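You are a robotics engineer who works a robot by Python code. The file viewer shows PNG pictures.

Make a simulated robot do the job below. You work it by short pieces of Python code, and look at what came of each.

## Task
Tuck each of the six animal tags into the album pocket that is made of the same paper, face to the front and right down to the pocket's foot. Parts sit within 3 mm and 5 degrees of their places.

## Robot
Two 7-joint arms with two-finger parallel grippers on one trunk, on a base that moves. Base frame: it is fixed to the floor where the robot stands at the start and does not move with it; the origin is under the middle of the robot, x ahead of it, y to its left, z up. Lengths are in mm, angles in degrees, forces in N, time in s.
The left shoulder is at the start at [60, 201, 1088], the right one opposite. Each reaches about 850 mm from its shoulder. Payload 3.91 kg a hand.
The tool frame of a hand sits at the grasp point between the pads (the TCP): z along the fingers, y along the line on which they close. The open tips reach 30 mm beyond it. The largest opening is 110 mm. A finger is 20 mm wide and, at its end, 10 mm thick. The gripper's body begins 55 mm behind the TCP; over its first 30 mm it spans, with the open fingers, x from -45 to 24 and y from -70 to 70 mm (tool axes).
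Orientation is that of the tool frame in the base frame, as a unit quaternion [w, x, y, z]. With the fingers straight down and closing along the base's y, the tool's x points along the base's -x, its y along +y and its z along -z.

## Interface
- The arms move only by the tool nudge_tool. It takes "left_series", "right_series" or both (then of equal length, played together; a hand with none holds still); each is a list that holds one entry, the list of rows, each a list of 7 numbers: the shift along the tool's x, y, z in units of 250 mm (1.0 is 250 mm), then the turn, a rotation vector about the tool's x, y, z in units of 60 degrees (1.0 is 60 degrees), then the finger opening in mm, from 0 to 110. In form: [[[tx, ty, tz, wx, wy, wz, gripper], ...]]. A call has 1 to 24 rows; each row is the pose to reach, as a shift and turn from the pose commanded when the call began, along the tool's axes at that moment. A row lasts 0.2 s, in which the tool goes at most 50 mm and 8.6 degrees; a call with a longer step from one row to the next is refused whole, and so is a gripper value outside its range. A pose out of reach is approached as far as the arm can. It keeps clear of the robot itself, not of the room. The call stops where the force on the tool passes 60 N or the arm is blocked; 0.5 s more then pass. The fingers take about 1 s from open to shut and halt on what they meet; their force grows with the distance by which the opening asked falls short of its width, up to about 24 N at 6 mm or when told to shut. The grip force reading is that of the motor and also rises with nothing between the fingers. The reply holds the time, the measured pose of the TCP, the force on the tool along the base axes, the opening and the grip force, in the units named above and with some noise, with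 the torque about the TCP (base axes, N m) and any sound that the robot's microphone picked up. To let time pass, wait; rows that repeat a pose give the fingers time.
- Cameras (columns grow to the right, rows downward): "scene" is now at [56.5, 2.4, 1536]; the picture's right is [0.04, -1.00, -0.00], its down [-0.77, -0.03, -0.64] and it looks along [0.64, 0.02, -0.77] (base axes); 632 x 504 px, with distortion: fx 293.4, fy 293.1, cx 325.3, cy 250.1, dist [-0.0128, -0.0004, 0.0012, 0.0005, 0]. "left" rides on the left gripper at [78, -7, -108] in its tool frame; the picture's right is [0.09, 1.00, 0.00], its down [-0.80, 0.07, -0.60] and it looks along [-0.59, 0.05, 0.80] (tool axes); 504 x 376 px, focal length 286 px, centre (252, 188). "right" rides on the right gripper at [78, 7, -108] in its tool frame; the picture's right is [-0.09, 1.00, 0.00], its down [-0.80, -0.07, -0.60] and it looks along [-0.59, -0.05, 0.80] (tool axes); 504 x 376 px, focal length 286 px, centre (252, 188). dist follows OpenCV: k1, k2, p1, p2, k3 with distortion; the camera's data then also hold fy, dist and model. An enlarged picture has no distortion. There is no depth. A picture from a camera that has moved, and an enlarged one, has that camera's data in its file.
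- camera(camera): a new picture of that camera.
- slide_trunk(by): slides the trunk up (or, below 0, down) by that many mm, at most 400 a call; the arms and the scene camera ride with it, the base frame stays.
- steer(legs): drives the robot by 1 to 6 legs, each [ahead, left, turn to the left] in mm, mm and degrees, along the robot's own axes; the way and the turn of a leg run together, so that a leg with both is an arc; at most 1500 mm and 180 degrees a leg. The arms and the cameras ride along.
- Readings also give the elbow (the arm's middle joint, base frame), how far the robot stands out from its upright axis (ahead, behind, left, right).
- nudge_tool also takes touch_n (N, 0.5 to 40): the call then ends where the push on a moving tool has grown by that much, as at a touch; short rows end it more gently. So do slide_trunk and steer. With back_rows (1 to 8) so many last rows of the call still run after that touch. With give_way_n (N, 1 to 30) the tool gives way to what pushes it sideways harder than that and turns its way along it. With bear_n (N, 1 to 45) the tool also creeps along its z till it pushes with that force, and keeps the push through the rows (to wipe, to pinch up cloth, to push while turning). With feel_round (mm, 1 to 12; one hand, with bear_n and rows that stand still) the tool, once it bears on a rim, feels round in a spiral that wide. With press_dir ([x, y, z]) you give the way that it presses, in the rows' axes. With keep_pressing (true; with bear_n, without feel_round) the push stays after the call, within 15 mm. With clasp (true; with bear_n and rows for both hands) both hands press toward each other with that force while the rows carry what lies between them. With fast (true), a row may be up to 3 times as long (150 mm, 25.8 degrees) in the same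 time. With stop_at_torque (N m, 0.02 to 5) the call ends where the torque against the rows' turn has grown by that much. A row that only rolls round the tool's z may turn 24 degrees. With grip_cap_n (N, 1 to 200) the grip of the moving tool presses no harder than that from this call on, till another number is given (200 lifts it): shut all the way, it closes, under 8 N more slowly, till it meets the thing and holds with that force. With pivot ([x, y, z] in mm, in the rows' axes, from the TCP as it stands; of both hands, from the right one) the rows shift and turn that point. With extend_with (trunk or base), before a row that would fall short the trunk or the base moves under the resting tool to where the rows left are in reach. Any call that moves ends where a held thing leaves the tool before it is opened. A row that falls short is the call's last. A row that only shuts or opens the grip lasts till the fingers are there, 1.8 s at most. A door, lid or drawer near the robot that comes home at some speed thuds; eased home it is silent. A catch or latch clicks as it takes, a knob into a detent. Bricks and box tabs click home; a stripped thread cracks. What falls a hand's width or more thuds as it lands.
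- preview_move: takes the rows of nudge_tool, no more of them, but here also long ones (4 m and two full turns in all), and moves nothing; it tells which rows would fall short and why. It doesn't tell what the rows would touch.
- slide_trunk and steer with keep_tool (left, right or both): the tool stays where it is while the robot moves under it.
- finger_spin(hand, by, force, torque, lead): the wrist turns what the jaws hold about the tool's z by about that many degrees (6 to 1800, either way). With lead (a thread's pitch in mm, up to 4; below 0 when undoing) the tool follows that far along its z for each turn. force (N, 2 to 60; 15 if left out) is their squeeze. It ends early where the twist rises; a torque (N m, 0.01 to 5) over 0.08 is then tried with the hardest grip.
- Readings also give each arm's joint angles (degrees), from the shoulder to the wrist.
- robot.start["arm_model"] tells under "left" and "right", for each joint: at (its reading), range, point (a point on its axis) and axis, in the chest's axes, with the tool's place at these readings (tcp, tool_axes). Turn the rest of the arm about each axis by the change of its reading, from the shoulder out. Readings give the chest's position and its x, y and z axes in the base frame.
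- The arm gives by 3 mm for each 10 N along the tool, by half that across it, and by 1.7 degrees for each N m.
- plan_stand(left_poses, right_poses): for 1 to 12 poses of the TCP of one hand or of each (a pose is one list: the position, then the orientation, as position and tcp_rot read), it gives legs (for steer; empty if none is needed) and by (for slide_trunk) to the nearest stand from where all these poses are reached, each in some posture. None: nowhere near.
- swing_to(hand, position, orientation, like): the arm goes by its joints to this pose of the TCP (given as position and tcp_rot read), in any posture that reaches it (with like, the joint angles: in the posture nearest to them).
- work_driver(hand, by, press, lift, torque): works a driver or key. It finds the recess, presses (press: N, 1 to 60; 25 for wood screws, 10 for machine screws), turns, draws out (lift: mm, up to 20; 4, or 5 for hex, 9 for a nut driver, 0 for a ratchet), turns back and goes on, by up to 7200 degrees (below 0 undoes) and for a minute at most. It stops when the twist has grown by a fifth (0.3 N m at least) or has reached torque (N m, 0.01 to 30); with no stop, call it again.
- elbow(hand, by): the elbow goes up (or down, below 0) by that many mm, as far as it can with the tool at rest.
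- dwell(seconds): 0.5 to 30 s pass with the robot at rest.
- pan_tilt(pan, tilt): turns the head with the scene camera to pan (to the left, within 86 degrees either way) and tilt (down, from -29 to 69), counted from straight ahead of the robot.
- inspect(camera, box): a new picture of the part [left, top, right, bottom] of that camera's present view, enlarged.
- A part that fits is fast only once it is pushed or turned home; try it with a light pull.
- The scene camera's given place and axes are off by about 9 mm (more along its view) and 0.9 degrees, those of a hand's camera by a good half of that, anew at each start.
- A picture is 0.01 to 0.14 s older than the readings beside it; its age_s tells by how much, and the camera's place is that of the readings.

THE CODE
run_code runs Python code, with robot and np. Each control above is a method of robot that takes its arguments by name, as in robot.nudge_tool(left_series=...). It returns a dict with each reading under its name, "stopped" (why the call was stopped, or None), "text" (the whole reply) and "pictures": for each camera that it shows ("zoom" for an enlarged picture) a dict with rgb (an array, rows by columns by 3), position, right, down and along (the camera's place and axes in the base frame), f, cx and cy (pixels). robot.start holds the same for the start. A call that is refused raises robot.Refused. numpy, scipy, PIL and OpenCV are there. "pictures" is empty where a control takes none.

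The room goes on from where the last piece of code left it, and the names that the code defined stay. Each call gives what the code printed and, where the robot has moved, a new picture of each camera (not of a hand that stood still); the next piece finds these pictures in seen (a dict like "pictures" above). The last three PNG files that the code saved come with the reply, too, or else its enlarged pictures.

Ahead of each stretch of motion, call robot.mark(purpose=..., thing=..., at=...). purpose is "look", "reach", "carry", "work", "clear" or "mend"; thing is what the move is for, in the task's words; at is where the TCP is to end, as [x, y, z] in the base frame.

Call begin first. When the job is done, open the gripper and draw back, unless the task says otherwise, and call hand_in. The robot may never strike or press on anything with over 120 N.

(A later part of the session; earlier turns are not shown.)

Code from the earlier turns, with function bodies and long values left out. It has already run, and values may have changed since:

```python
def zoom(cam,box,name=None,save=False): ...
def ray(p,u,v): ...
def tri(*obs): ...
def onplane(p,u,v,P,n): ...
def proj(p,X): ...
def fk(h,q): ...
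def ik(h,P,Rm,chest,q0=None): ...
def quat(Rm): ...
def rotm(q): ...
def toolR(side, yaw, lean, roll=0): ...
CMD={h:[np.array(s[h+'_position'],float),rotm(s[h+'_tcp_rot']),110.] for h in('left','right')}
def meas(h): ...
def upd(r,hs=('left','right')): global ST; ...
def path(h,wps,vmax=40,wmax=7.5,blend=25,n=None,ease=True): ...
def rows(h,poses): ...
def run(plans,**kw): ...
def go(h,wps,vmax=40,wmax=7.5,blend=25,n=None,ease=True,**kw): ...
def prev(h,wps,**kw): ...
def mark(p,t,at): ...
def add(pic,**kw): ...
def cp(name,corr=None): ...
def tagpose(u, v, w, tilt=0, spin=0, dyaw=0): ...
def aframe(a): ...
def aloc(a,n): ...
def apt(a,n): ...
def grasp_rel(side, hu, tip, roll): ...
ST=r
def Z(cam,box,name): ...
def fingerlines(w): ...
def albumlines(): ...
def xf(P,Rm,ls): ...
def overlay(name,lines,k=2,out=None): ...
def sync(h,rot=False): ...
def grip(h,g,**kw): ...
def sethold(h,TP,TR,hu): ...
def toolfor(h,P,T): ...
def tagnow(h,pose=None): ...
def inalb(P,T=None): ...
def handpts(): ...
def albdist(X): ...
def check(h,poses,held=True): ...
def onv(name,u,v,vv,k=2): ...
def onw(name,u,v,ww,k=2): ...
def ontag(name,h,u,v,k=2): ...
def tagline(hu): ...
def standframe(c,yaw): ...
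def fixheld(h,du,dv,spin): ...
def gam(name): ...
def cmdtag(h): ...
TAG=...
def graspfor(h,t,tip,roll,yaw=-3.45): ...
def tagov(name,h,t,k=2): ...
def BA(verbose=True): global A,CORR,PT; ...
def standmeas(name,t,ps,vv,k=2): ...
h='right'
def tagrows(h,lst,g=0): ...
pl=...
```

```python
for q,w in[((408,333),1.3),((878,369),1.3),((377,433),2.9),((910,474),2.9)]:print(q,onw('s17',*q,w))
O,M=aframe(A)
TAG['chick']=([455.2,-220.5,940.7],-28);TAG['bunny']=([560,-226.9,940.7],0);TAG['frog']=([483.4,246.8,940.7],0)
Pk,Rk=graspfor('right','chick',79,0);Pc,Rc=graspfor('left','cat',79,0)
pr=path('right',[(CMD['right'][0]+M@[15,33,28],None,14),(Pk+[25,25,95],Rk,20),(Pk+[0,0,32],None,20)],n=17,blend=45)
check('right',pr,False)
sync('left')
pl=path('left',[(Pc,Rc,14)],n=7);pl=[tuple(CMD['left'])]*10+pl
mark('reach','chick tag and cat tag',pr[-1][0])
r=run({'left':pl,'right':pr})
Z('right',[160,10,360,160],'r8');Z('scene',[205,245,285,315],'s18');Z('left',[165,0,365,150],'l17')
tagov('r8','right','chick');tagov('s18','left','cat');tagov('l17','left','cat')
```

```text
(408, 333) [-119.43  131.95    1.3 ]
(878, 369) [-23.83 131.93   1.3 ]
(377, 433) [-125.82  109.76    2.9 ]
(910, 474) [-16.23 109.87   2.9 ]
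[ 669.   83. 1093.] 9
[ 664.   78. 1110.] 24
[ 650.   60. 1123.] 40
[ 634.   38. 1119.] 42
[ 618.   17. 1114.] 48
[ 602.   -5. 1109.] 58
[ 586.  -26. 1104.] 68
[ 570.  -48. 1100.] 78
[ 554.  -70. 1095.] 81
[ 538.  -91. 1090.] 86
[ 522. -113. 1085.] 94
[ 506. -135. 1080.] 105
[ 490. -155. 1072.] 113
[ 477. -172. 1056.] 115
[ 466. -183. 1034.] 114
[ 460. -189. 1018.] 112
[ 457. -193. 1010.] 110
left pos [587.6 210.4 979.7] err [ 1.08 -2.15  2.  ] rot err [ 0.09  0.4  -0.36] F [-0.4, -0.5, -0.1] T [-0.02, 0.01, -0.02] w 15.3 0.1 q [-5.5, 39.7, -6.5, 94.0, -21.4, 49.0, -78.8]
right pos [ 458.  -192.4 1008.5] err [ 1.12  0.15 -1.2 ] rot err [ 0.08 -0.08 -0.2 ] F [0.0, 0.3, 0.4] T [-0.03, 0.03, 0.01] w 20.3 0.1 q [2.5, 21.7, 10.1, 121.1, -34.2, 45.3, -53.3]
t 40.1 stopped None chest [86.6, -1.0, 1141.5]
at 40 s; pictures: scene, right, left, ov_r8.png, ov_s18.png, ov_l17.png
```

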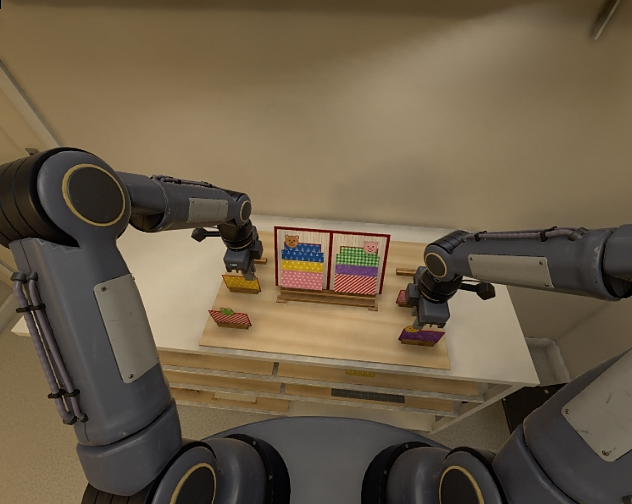

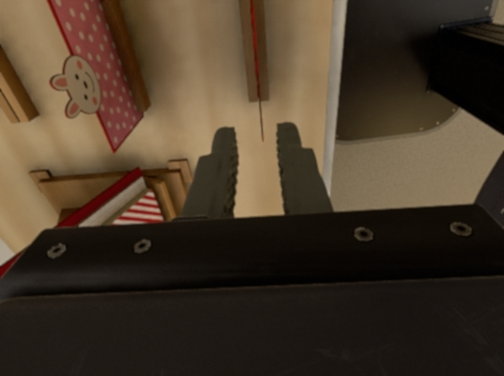

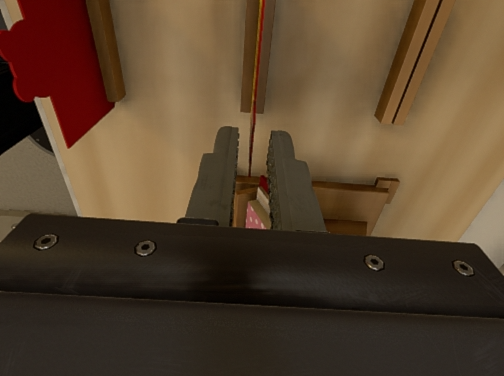

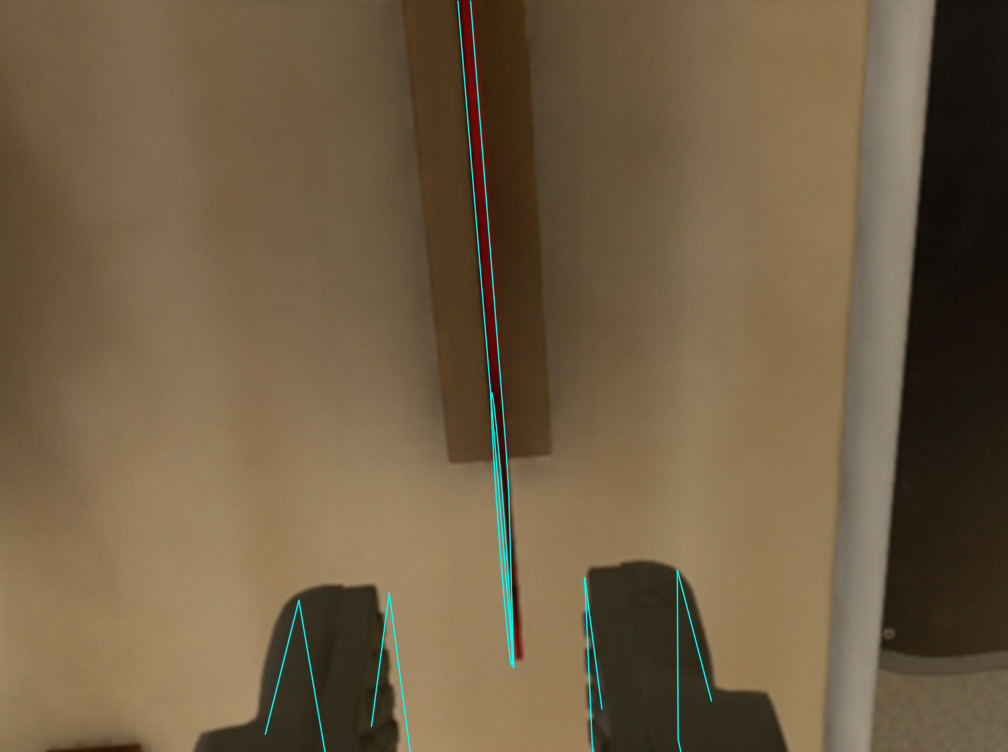

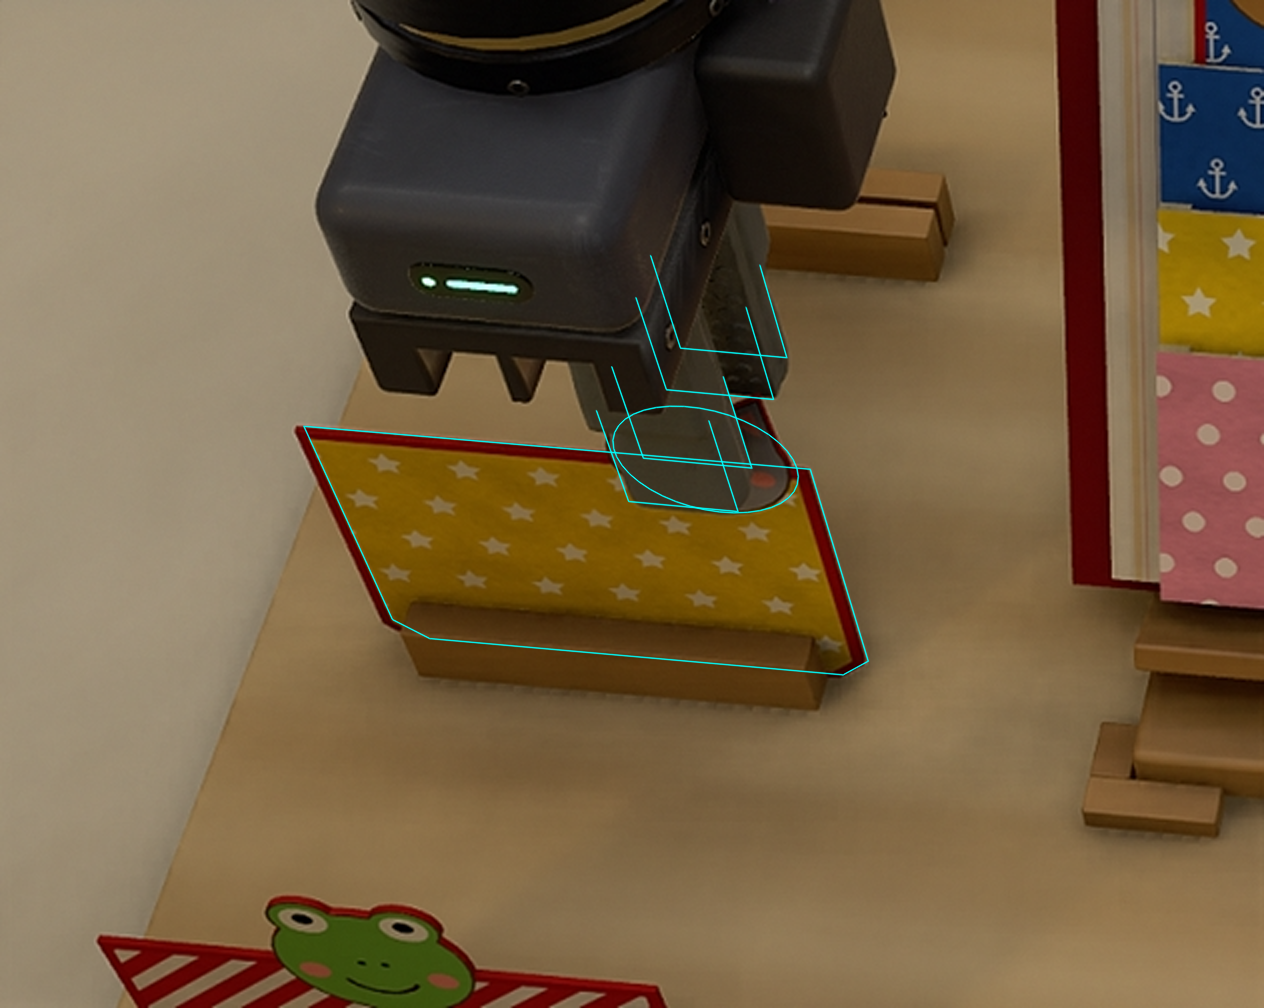

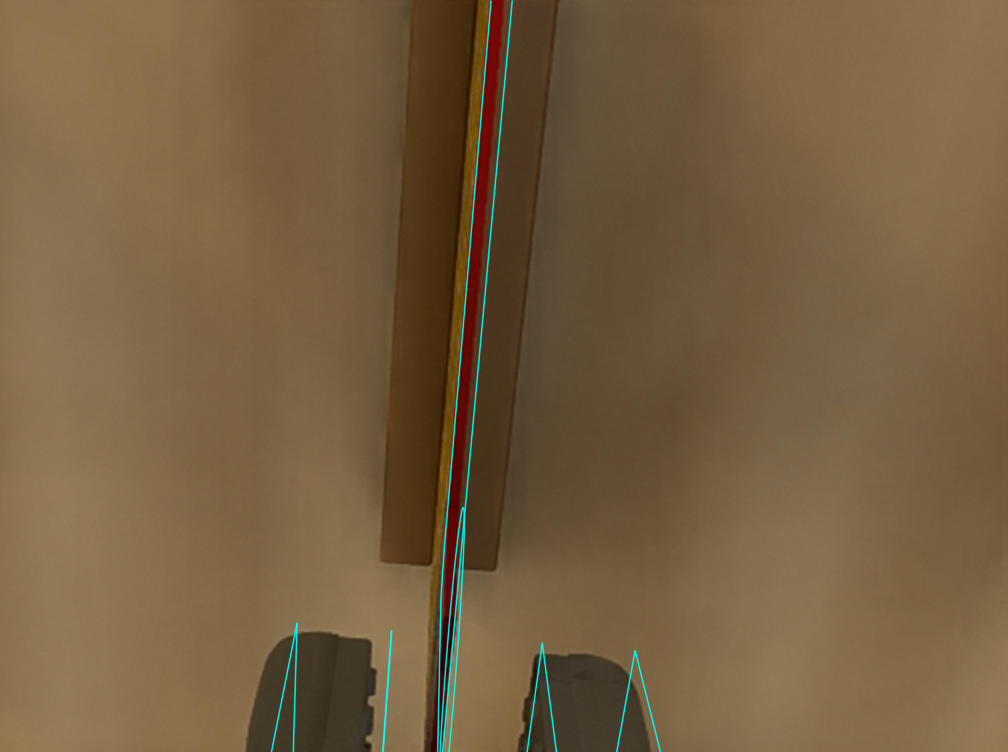

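```python
h='left'
Pn=CMD[h][0]+[-0.5,1,-1.2]
mark('reach','cat tag',Pn)
r=run({h:[(Pn,CMD[h][1],14),(Pn,CMD[h][1],0)]})
TAG['cat']=([588.0,241.3,940.7],28)
sethold(h,*standframe(TAG['cat'][0],-3.45),28)
sync(h)
wps=[(CMD[h][0]+[0,0,70],None,0),(*toolfor(h,*tagpose(-215,92,38,18)),0),(*toolfor(h,*tagpose(-100,100,24,12)),0),(*toolfor(h,*tagpose(-70.9,89,6.5,10)),0)]
pl=path(h,wps,vmax=25,blend=30);check(h,pl)
```

```text
left pos [586.6 211.9 978. ] err [ 0.58 -1.65  1.5 ] rot err [-0.07  0.41 -0.28] F [-0.7, -0.3, 0.4] T [-0.02, 0.01, -0.01] w 0.4 23.8 q [-5.3, 39.7, -6.6, 94.2, -21.4, 48.6, -78.9]
t 41.0 stopped None chest [86.7, -1.0, 1141.5]
held [ 29.43 109.3    0.  ] 0.09218205582274362 tip [29.48 79.3   0.  ]
[587. 212. 986.] 15 [588. 241. 877.] 44
[ 587.  212. 1002.] 19 [588. 241. 892.] 43
[ 587.  212. 1025.] 33 [588. 241. 916.] 46
[ 590.  209. 1049.] 52 [590. 239. 940.] 48
[ 597.  204. 1071.] 66 [593. 233. 962.] 47
[ 606.  195. 1091.] 62 [598. 225. 982.] 45
[ 614.  178. 1104.] 53 [602. 208. 996.] 39
[ 619.  155. 1107.] 46 [604. 185. 999.] 27
[ 623.  131. 1106.] 42 [606. 162. 999.] 22
[ 628.  108. 1106.] 38 [608. 139. 999.] 19
[ 632.   85. 1106.] 34 [610. 115. 999.] 16
[ 639.   63. 1099.] 24 [614.  94. 993.] 8
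[ 644.   50. 1092.] 15 [618.  81. 986.] 1
[ 647.   44. 1088.] 10 [620.  75. 982.] 0
at 41 s; pictures: scene, left
```

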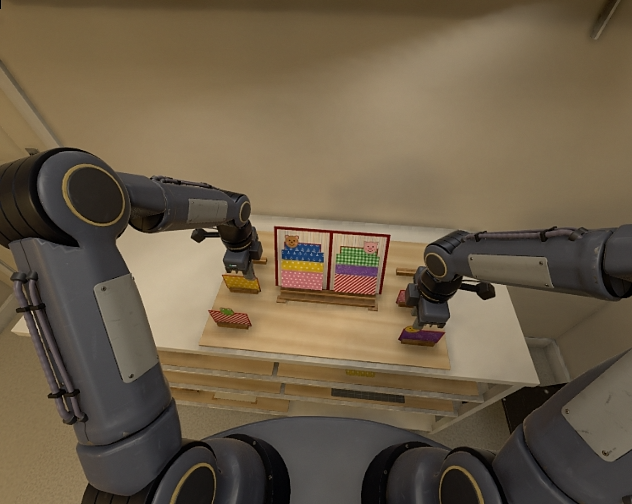

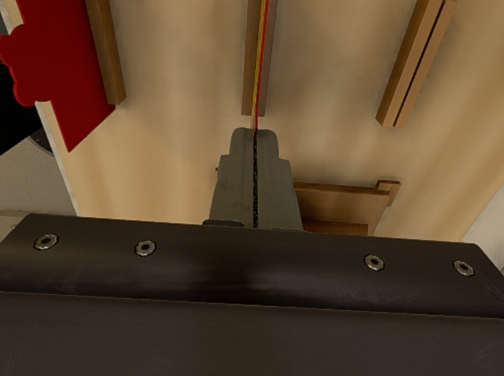

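```python
mark('carry','cat tag',pl[-1][0])
r=run({h:pl});print(inalb(*tagnow(h)))
Z('left',[218,0,302,63],'l18');gam('l18');Z('left',[212,62,302,129],'l19');gam('l19');Z('scene',[262,212,342,282],'s19');gam('s19')
```

```text
left pos [ 645.9   41.9 1087.7] err [-0.94 -2.13 -0.13] rot err [-0.08 -0.06 -0.44] F [0.3, 0.5, -0.3] T [-0.01, 0.01, 0.01] w 0.4 23.3 q [-20.1, 58.7, -0.2, 48.6, -13.5, 94.2, -69.5]
t 44.3 stopped None chest [86.9, -1.5, 1141.5]
(array([-68.8 ,  88.62,   6.85]), array([-0.45, 10.06, -0.12]))
at 44 s; pictures: scene, left, l18.png, l19.png, s19.png
```

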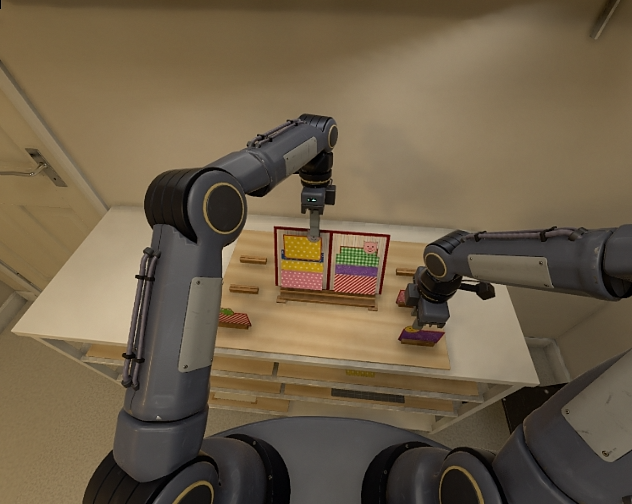

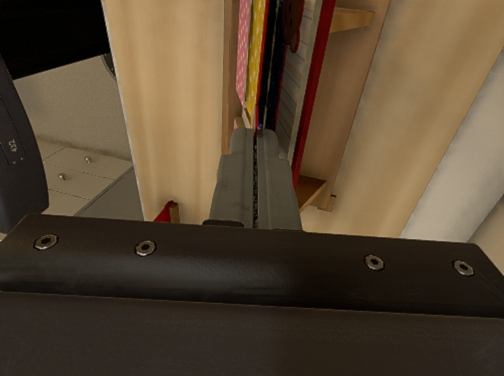

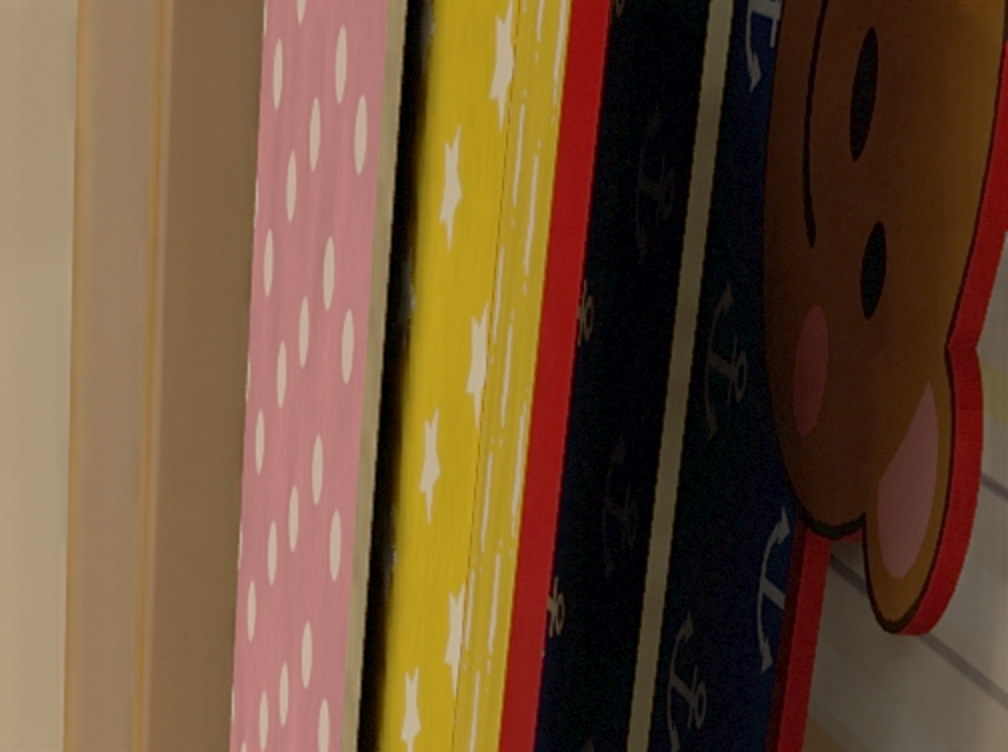

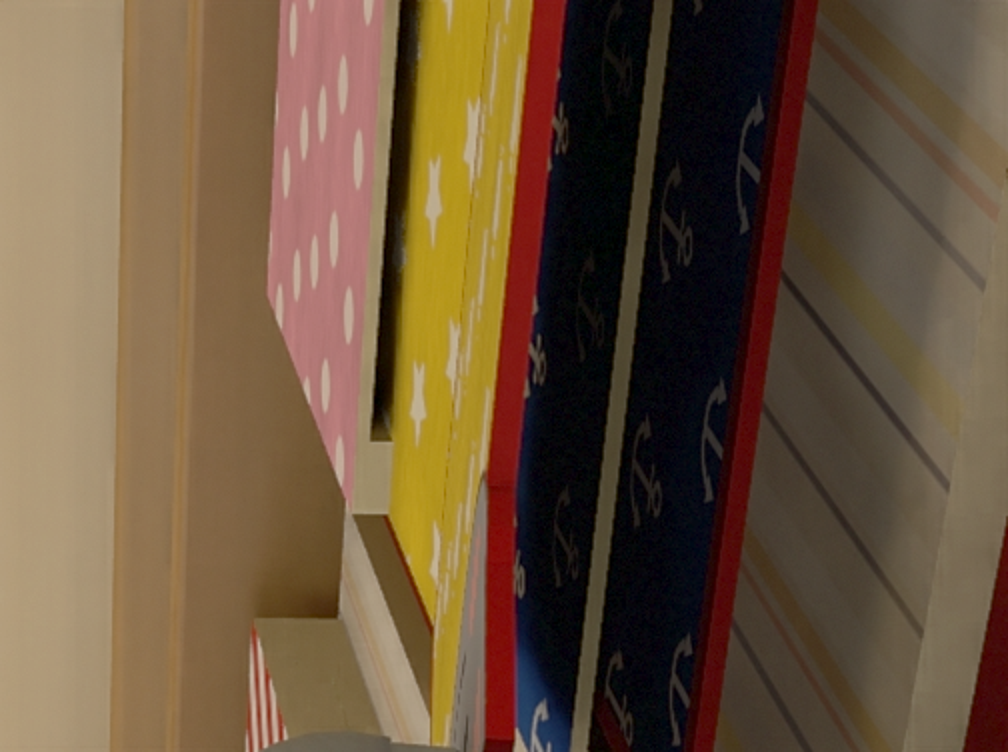

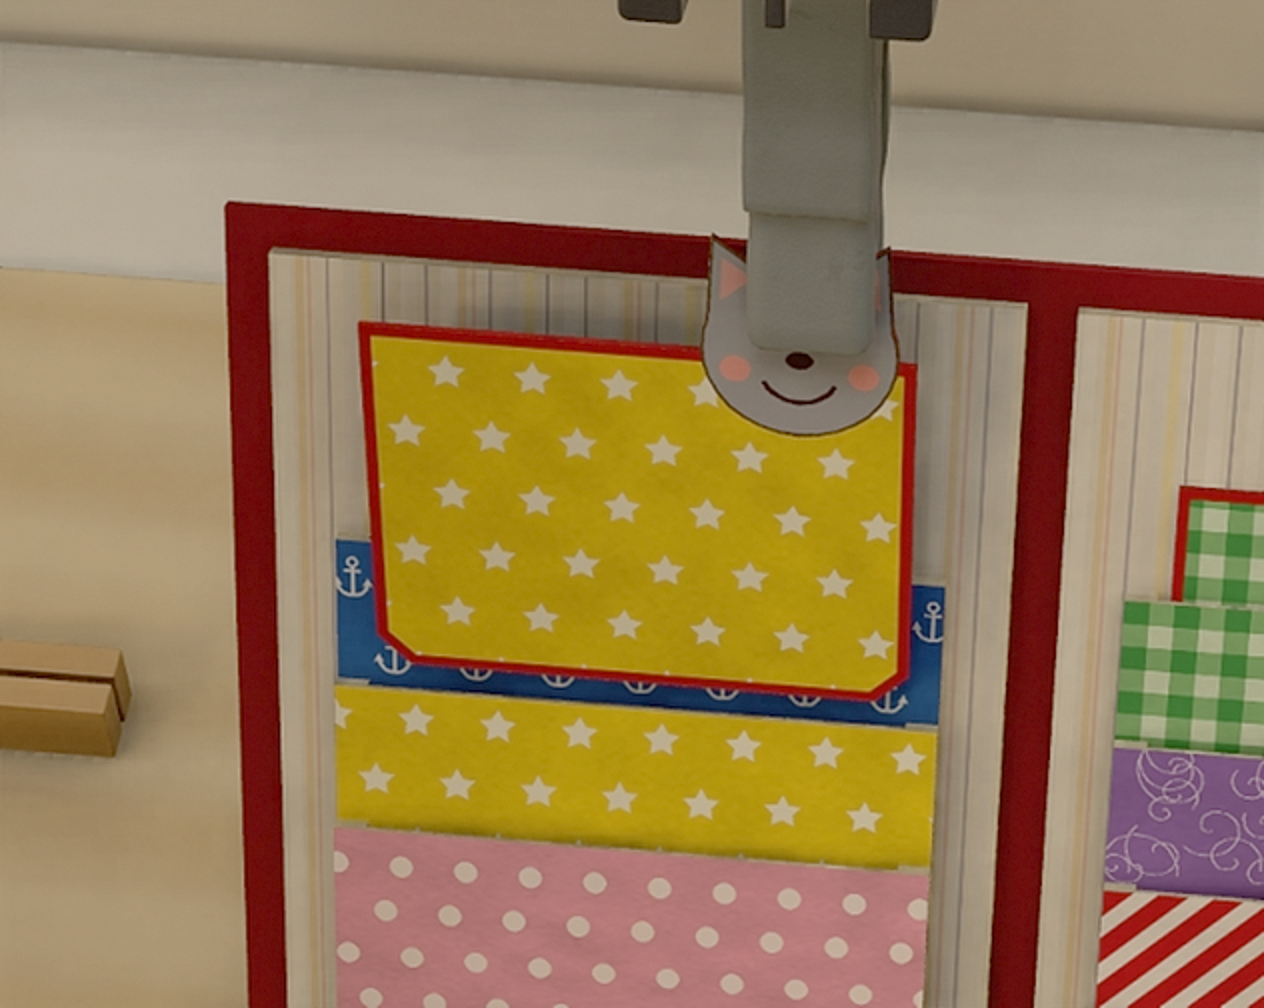

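```python
for q,w in[((358,322),20),((916,365),20),((377,634),8.5),((907,677),8.5),((410,664),7.5),((872,703),7.5),((335,685),5.9),((937,732),5.9)]:print(q,onw('s19',*q,w))
def edge(nm,vv,u0,*obs):
    X=np.array([onv(n,u,v,vv) for n,u,v in obs]);k=np.polyfit(X[:,0]-u0,X[:,2],1)
    print(nm,'w at centre %.2f slope %.2f deg'%(k[1],np.degrees(k[0])),'u',X[:,0].round(),'res',X[:,2]-np.polyval(k,X[:,0]-u0));return k
vb=onw('s19',641,683.5,7.5)[1]
edge('tag',vb,-71,('l18',518,0),('l18',452,752),('l19',490,0),('l19',436,600))
edge('tagtop',vb+71,-71,('l18',572,0),('l18',500,752),('l19',534,0),('l19',490,460))
edge('pink',54,-71,('l18',390,0),('l18',339,752),('l19',384,0),('l19',351,514))
edge('blue',109.6,-71,('l18',709,0),('l18',627,752),('l19',651,0),('l19',571,752))
print(vb,cmdtag(h))
```

```text
(358, 322) [-117.31  159.39   20.  ]
(916, 365) [-21.74 159.1   20.  ]
(377, 634) [-117.39   94.26    8.5 ]
(907, 677) [-21.78  93.96   8.5 ]
(410, 664) [-111.66   88.22    7.5 ]
(872, 703) [-27.93  87.68   7.5 ]
(335, 685) [-125.82   81.9     5.9 ]
(937, 732) [-16.12  82.02   5.9 ]
tag w at centre 7.85 slope 0.64 deg u [-100.  -63.  -63.  -24.] res [ 0.02 -0.02 -0.03  0.02]
tagtop w at centre 20.76 slope 0.64 deg u [-104.  -79.  -80.  -60.] res [ 0.   -0.02  0.02  0.  ]
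pink w at centre 8.57 slope 0.36 deg u [-97. -55. -55. -17.] res [-0.04  0.06  0.02 -0.04]
blue w at centre 2.99 slope 0.18 deg u [-101.  -68.  -69.  -23.] res [-0.03 -0.07  0.12 -0.02]
87.94950510478621 (array([-70.9,  89. ,   6.5]), array([ 0., 10.,  0.]))
at 44 s; pictures: none, as the robot has not moved
```

```python
pl=tagrows(h,[(-71.5,88,4.8,10,.15,.2),(-72.2,86.7,3.0,10,.3,.37),(-72.2,85.2,2.5,10,.3,.37),(-72.2,83.5,2.5,10,.3,.37),(-72.2,81.5,2.5,10,.3,.37),(-72.2,79.7,2.5,9.9,.3,.37)])
mark('carry','cat tag',pl[-1][0])
r=run({h:pl},touch_n=3);print(inalb(*tagnow(h)))
Z('left',[218,0,302,63],'l20');gam('l20');Z('left',[205,62,335,159],'l21');gam('l21');Z('scene',[262,212,342,282],'s20');gam('s20')
```

```text
left pos [ 645.    45.6 1076.7] err [-2.03 -0.17 -1.03] rot err [ 0.11  0.01 -0.45] F [-0.8, 0.4, 0.7] T [0.0, 0.01, -0.01] w 0.4 23.5 q [-19.6, 59.0, -0.3, 49.6, -13.5, 92.8, -69.3]
t 45.9 stopped None chest [86.9, -1.5, 1141.5]
(array([-72.33,  78.06,   3.73]), array([-0.04,  9.89,  0.01]))
at 46 s; pictures: scene, left, l20.png, l21.png, s20.png
```

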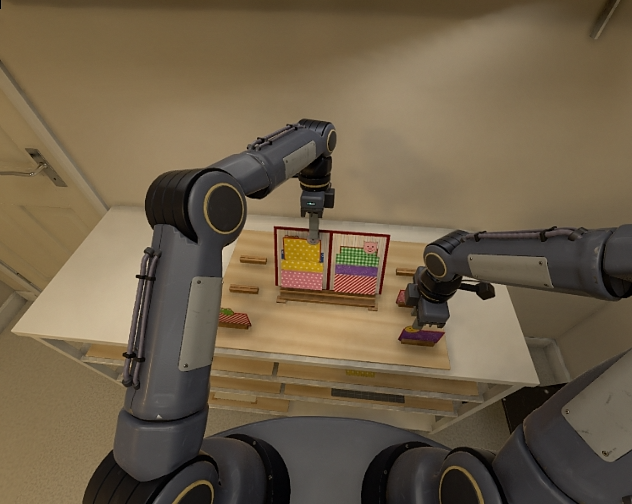

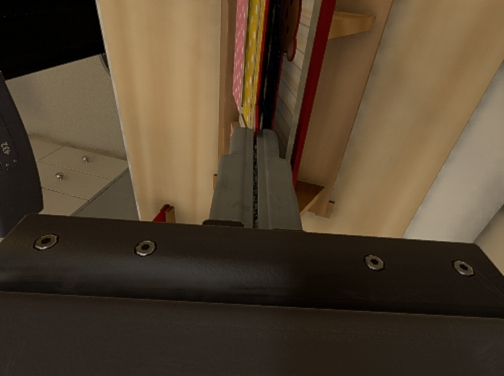

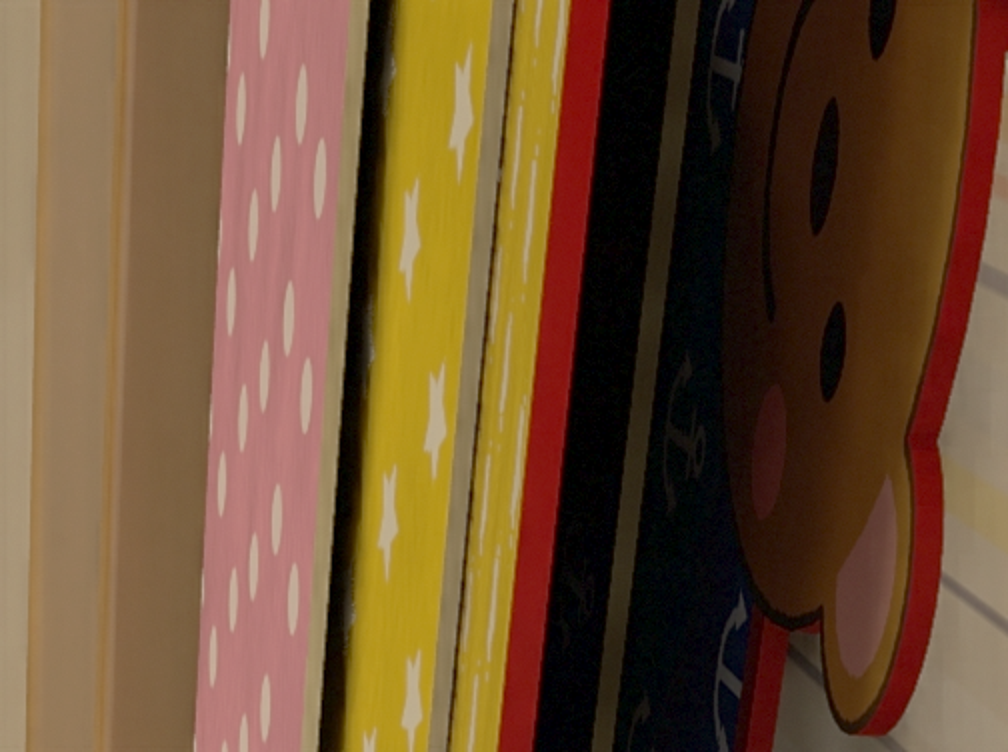

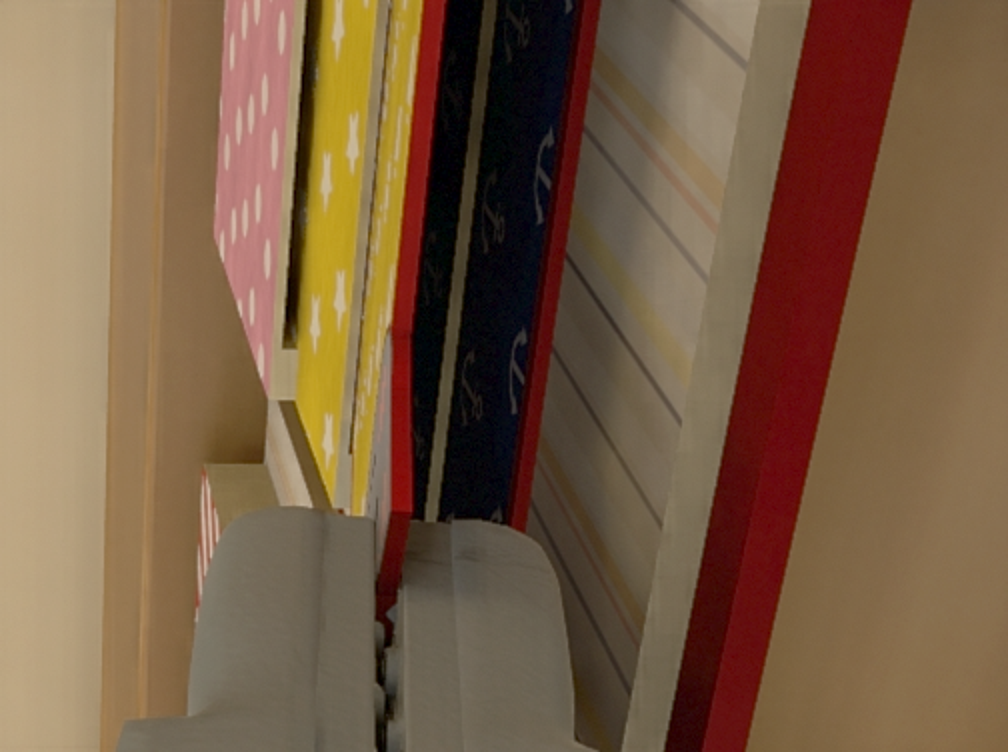

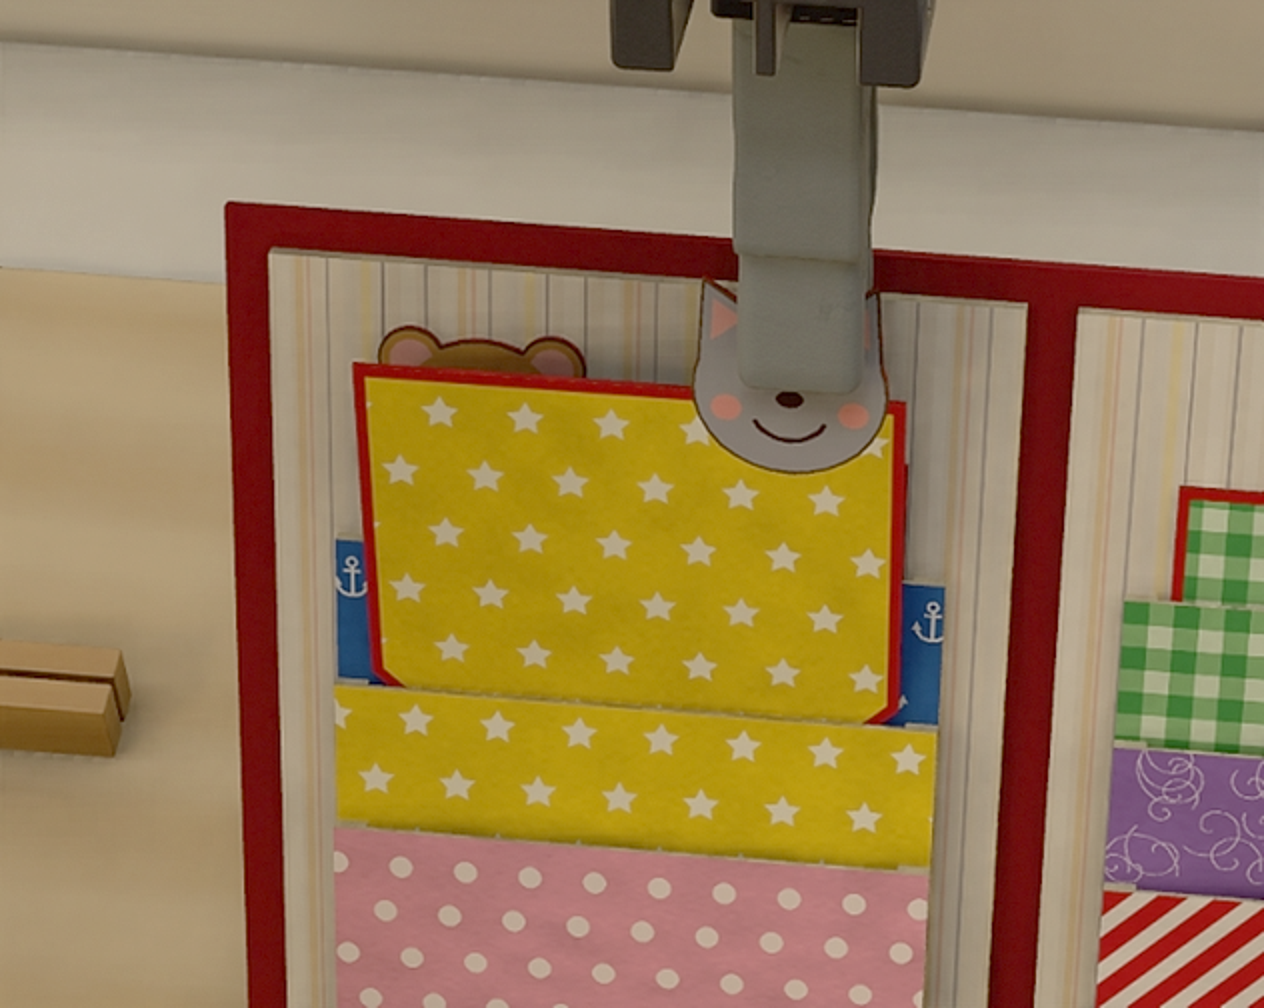

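```python
pl=tagrows(h,[(-72.2,78.4,2.5,9.7,.3,.37)]);pl+=[(pl[0][0],pl[0][1],6)]
mark('clear','cat tag',pl[-1][0])
r=run({h:pl})
Z('left',[205,62,335,159],'l22');gam('l22');Z('scene',[262,212,342,282],'s21');gam('s21')
```

```text
left pos [ 646.1   46.2 1076.1] err [-0.75  0.41 -0.35] rot err [ 0.12  0.3  -0.37] F [0.0, 0.2, -0.9] T [0.02, 0.0, 0.02] w 6.4 0.3 q [-19.4, 59.5, -0.2, 48.8, -13.3, 93.5, -69.5]
t 46.8 stopped None chest [87.0, -1.5, 1141.5]
at 47 s; pictures: scene, left, l22.png, s21.png
```

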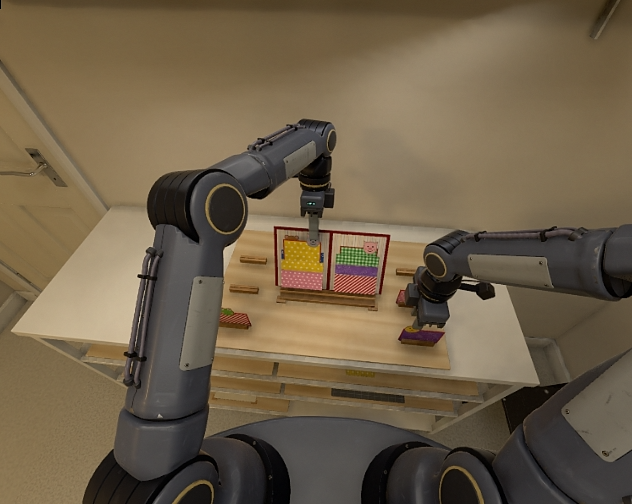

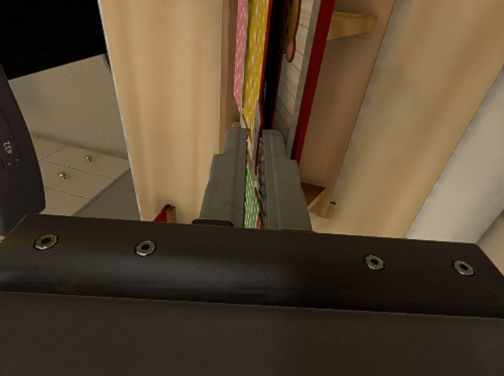

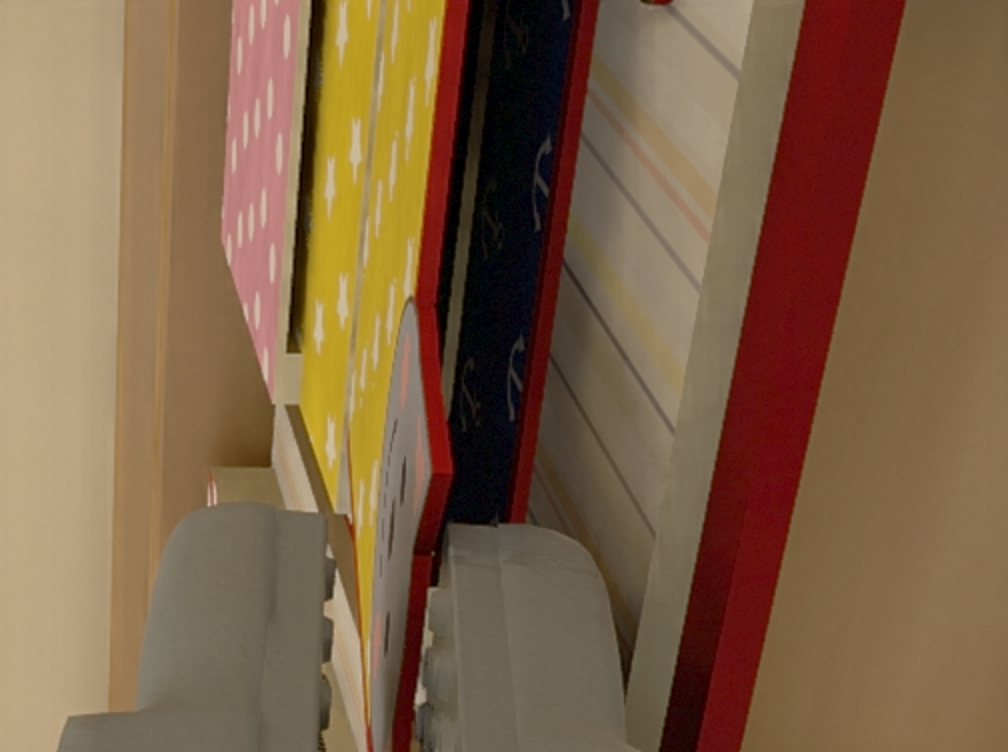

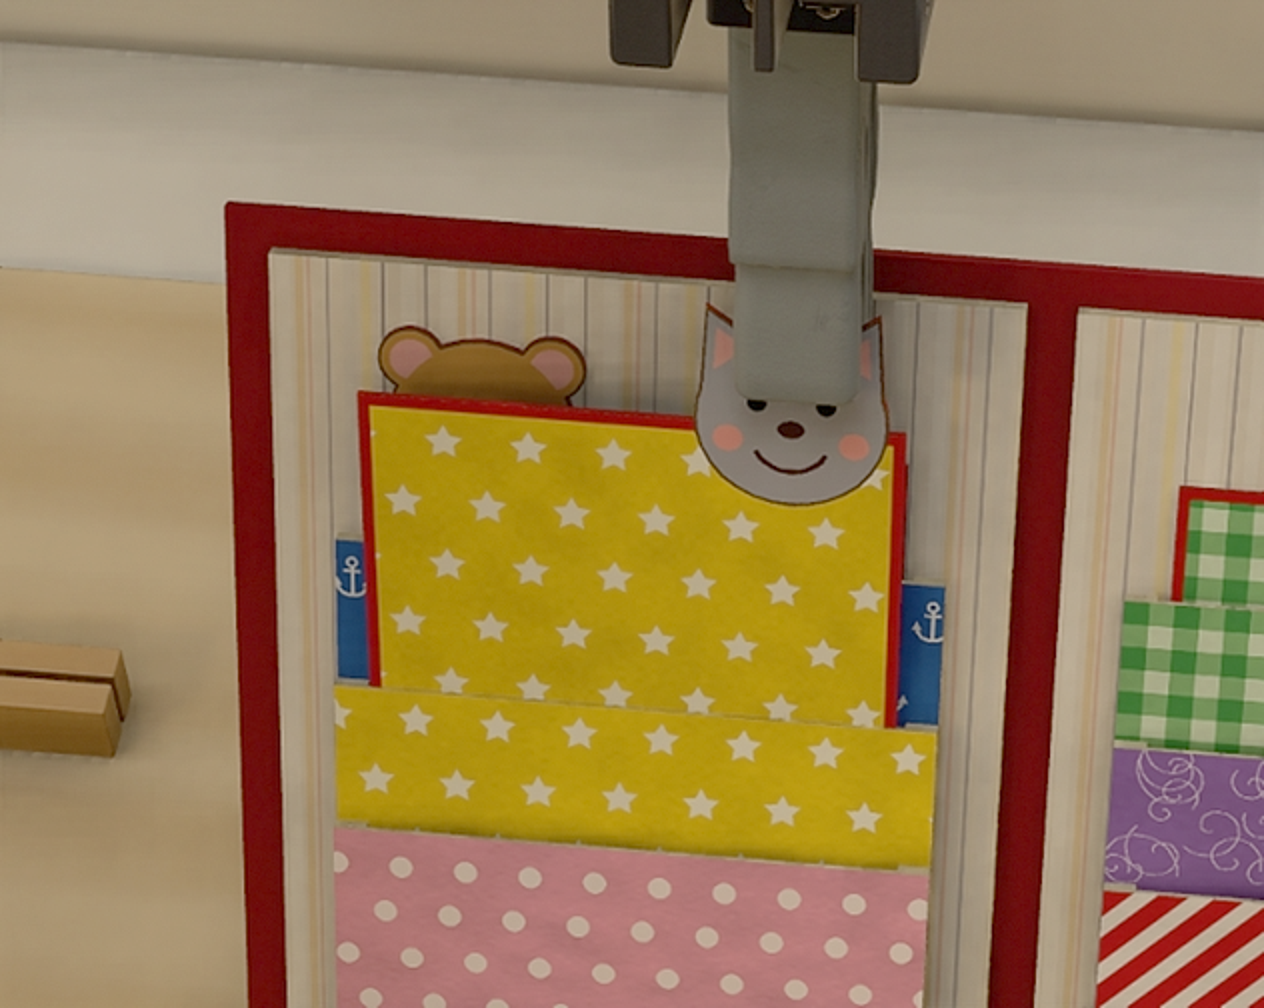

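```python
Pn=CMD[h][0]-22*CMD[h][1][:,2]
mark('clear','cat tag',Pn)
r=go(h,[(Pn,None,6)],n=4)
Z('scene',[262,215,342,295],'s22');gam('s22')
```

```text
left pos [ 652.5   44.  1098.6] err [-0.15 -1.58  0.93] rot err [ 0.11  0.29 -0.45] F [0.2, -0.9, -0.4] T [0.01, 0.0, 0.03] w 6.2 0.0 q [-19.9, 60.0, -0.1, 44.1, -13.3, 97.8, -69.9]
t 47.9 stopped None chest [87.0, -1.5, 1141.5]
at 48 s; pictures: scene, left, s22.png
```

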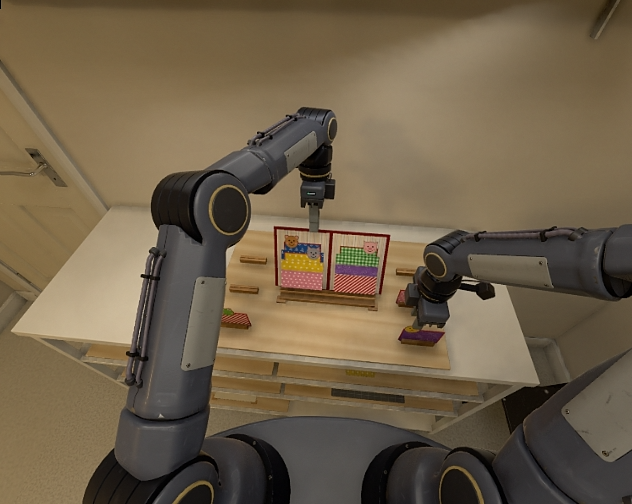

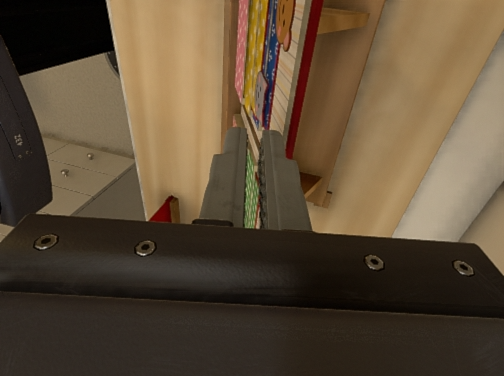

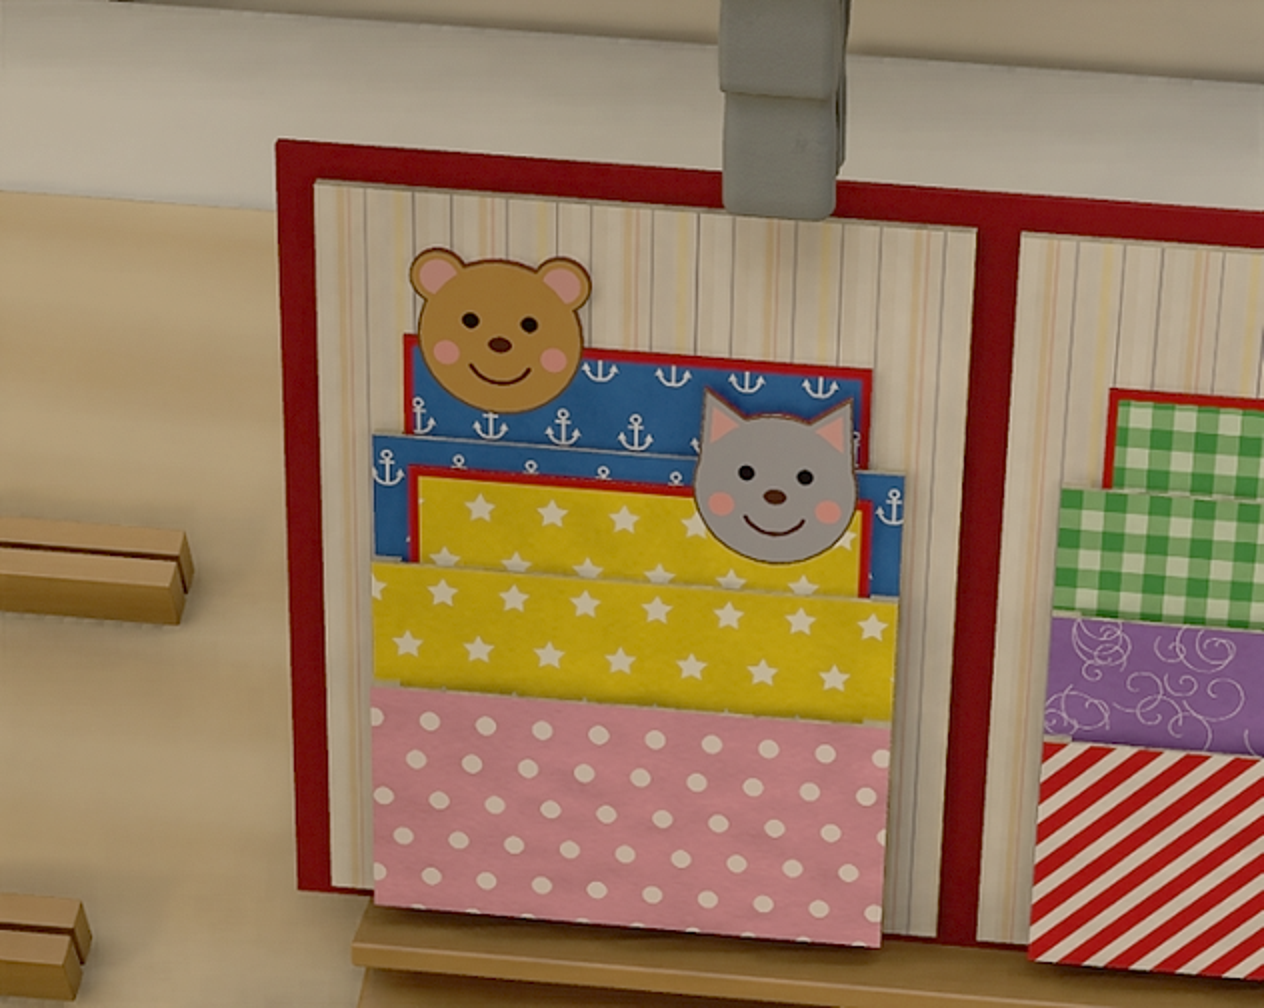

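```python
for q,w in[((408,465),4.2),((872,501),4.2),((372,562),5.9),((897,602),5.9)]:print(q,onw('s22',*q,w))
m=standmeas('r8','chick',[(464,0),(497,400)],72);m2=standmeas('r8','chick',[(449,463),(552,455),(404,0),(526,0)],20);print(m,m2)
dw=np.mean([q[2] for q in m2]);TAG['chick']=([455.2-dw,-220.5,940.7],-28)
Pk,Rk=graspfor('right','chick',79,0);Pf,Rf=graspfor('left','frog',79,15)
sync('right',True);sync('left',True)
pl=path('left',[(CMD['left'][0]+M@[-20,10,30],None,10),(Pf+[25,-25,85],Rf,20),(Pf+[0,0,32],None,20)],n=13,blend=40)
check('left',pl,False)
pr=path('right',[(Pk,Rk,14)],n=6);pr=[tuple(CMD['right'])]*7+pr
mark('reach','chick tag and frog tag',Pk)
r=run({'left':pl,'right':pr})
Z('right',[160,10,360,160],'r9');Z('scene',[175,275,265,345],'s23');Z('left',[165,0,365,150],'l23')
tagov('r9','right','chick');tagov('s23','left','frog');tagov('l23','left','frog')
```

```text
(408, 465) [-118.23  104.05    4.2 ]
(872, 501) [-22.54 104.04   4.2 ]
(372, 562) [-125.75   81.86    5.9 ]
(897, 602) [-16.34  82.21   5.9 ]
[array([30.43, 72.  ,  0.69]), array([-11.23,  72.  ,   0.76])] [array([-36.76,  20.  ,  -8.93]), array([-36.95,  20.  ,   7.75]), array([27.32, 20.  , -8.55]), array([25.77, 20.  ,  7.92])]
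[ 647.   49. 1104.] 22
[ 636.   60. 1114.] 37
[ 619.   82. 1114.] 50
[ 602.  103. 1107.] 60
[ 586.  125. 1099.] 71
[ 570.  147. 1091.] 81
[ 554.  168. 1084.] 88
[ 538.  190. 1076.] 98
[ 522.  212. 1068.] 109
[ 507.  230. 1053.] 120
[ 495.  244. 1032.] 127
[ 488.  251. 1016.] 131
[ 484.  255. 1009.] 133
left pos [ 481.3  255.9 1006.9] err [-2.57  1.35 -1.78] rot err [-0.05 -0.03  0.1 ] F [0.6, 1.1, 0.7] T [0.02, 0.0, 0.0] w 20.3 0.2 q [10.5, 21.3, -3.0, 112.4, -5.6, 46.0, -102.6]
right pos [ 456.9 -192.   977.6] err [-0.44  0.55 -0.1 ] rot err [-0.4   0.26  0.21] F [0.7, 0.4, -0.4] T [0.01, -0.02, 0.0] w 14.4 0.1 q [2.0, 26.3, 7.7, 122.2, -38.4, 40.3, -50.2]
t 51.0 stopped None chest [85.1, -0.0, 1138.6]
at 51 s; pictures: scene, right, left, ov_r9.png, ov_s23.png, ov_l23.png
```

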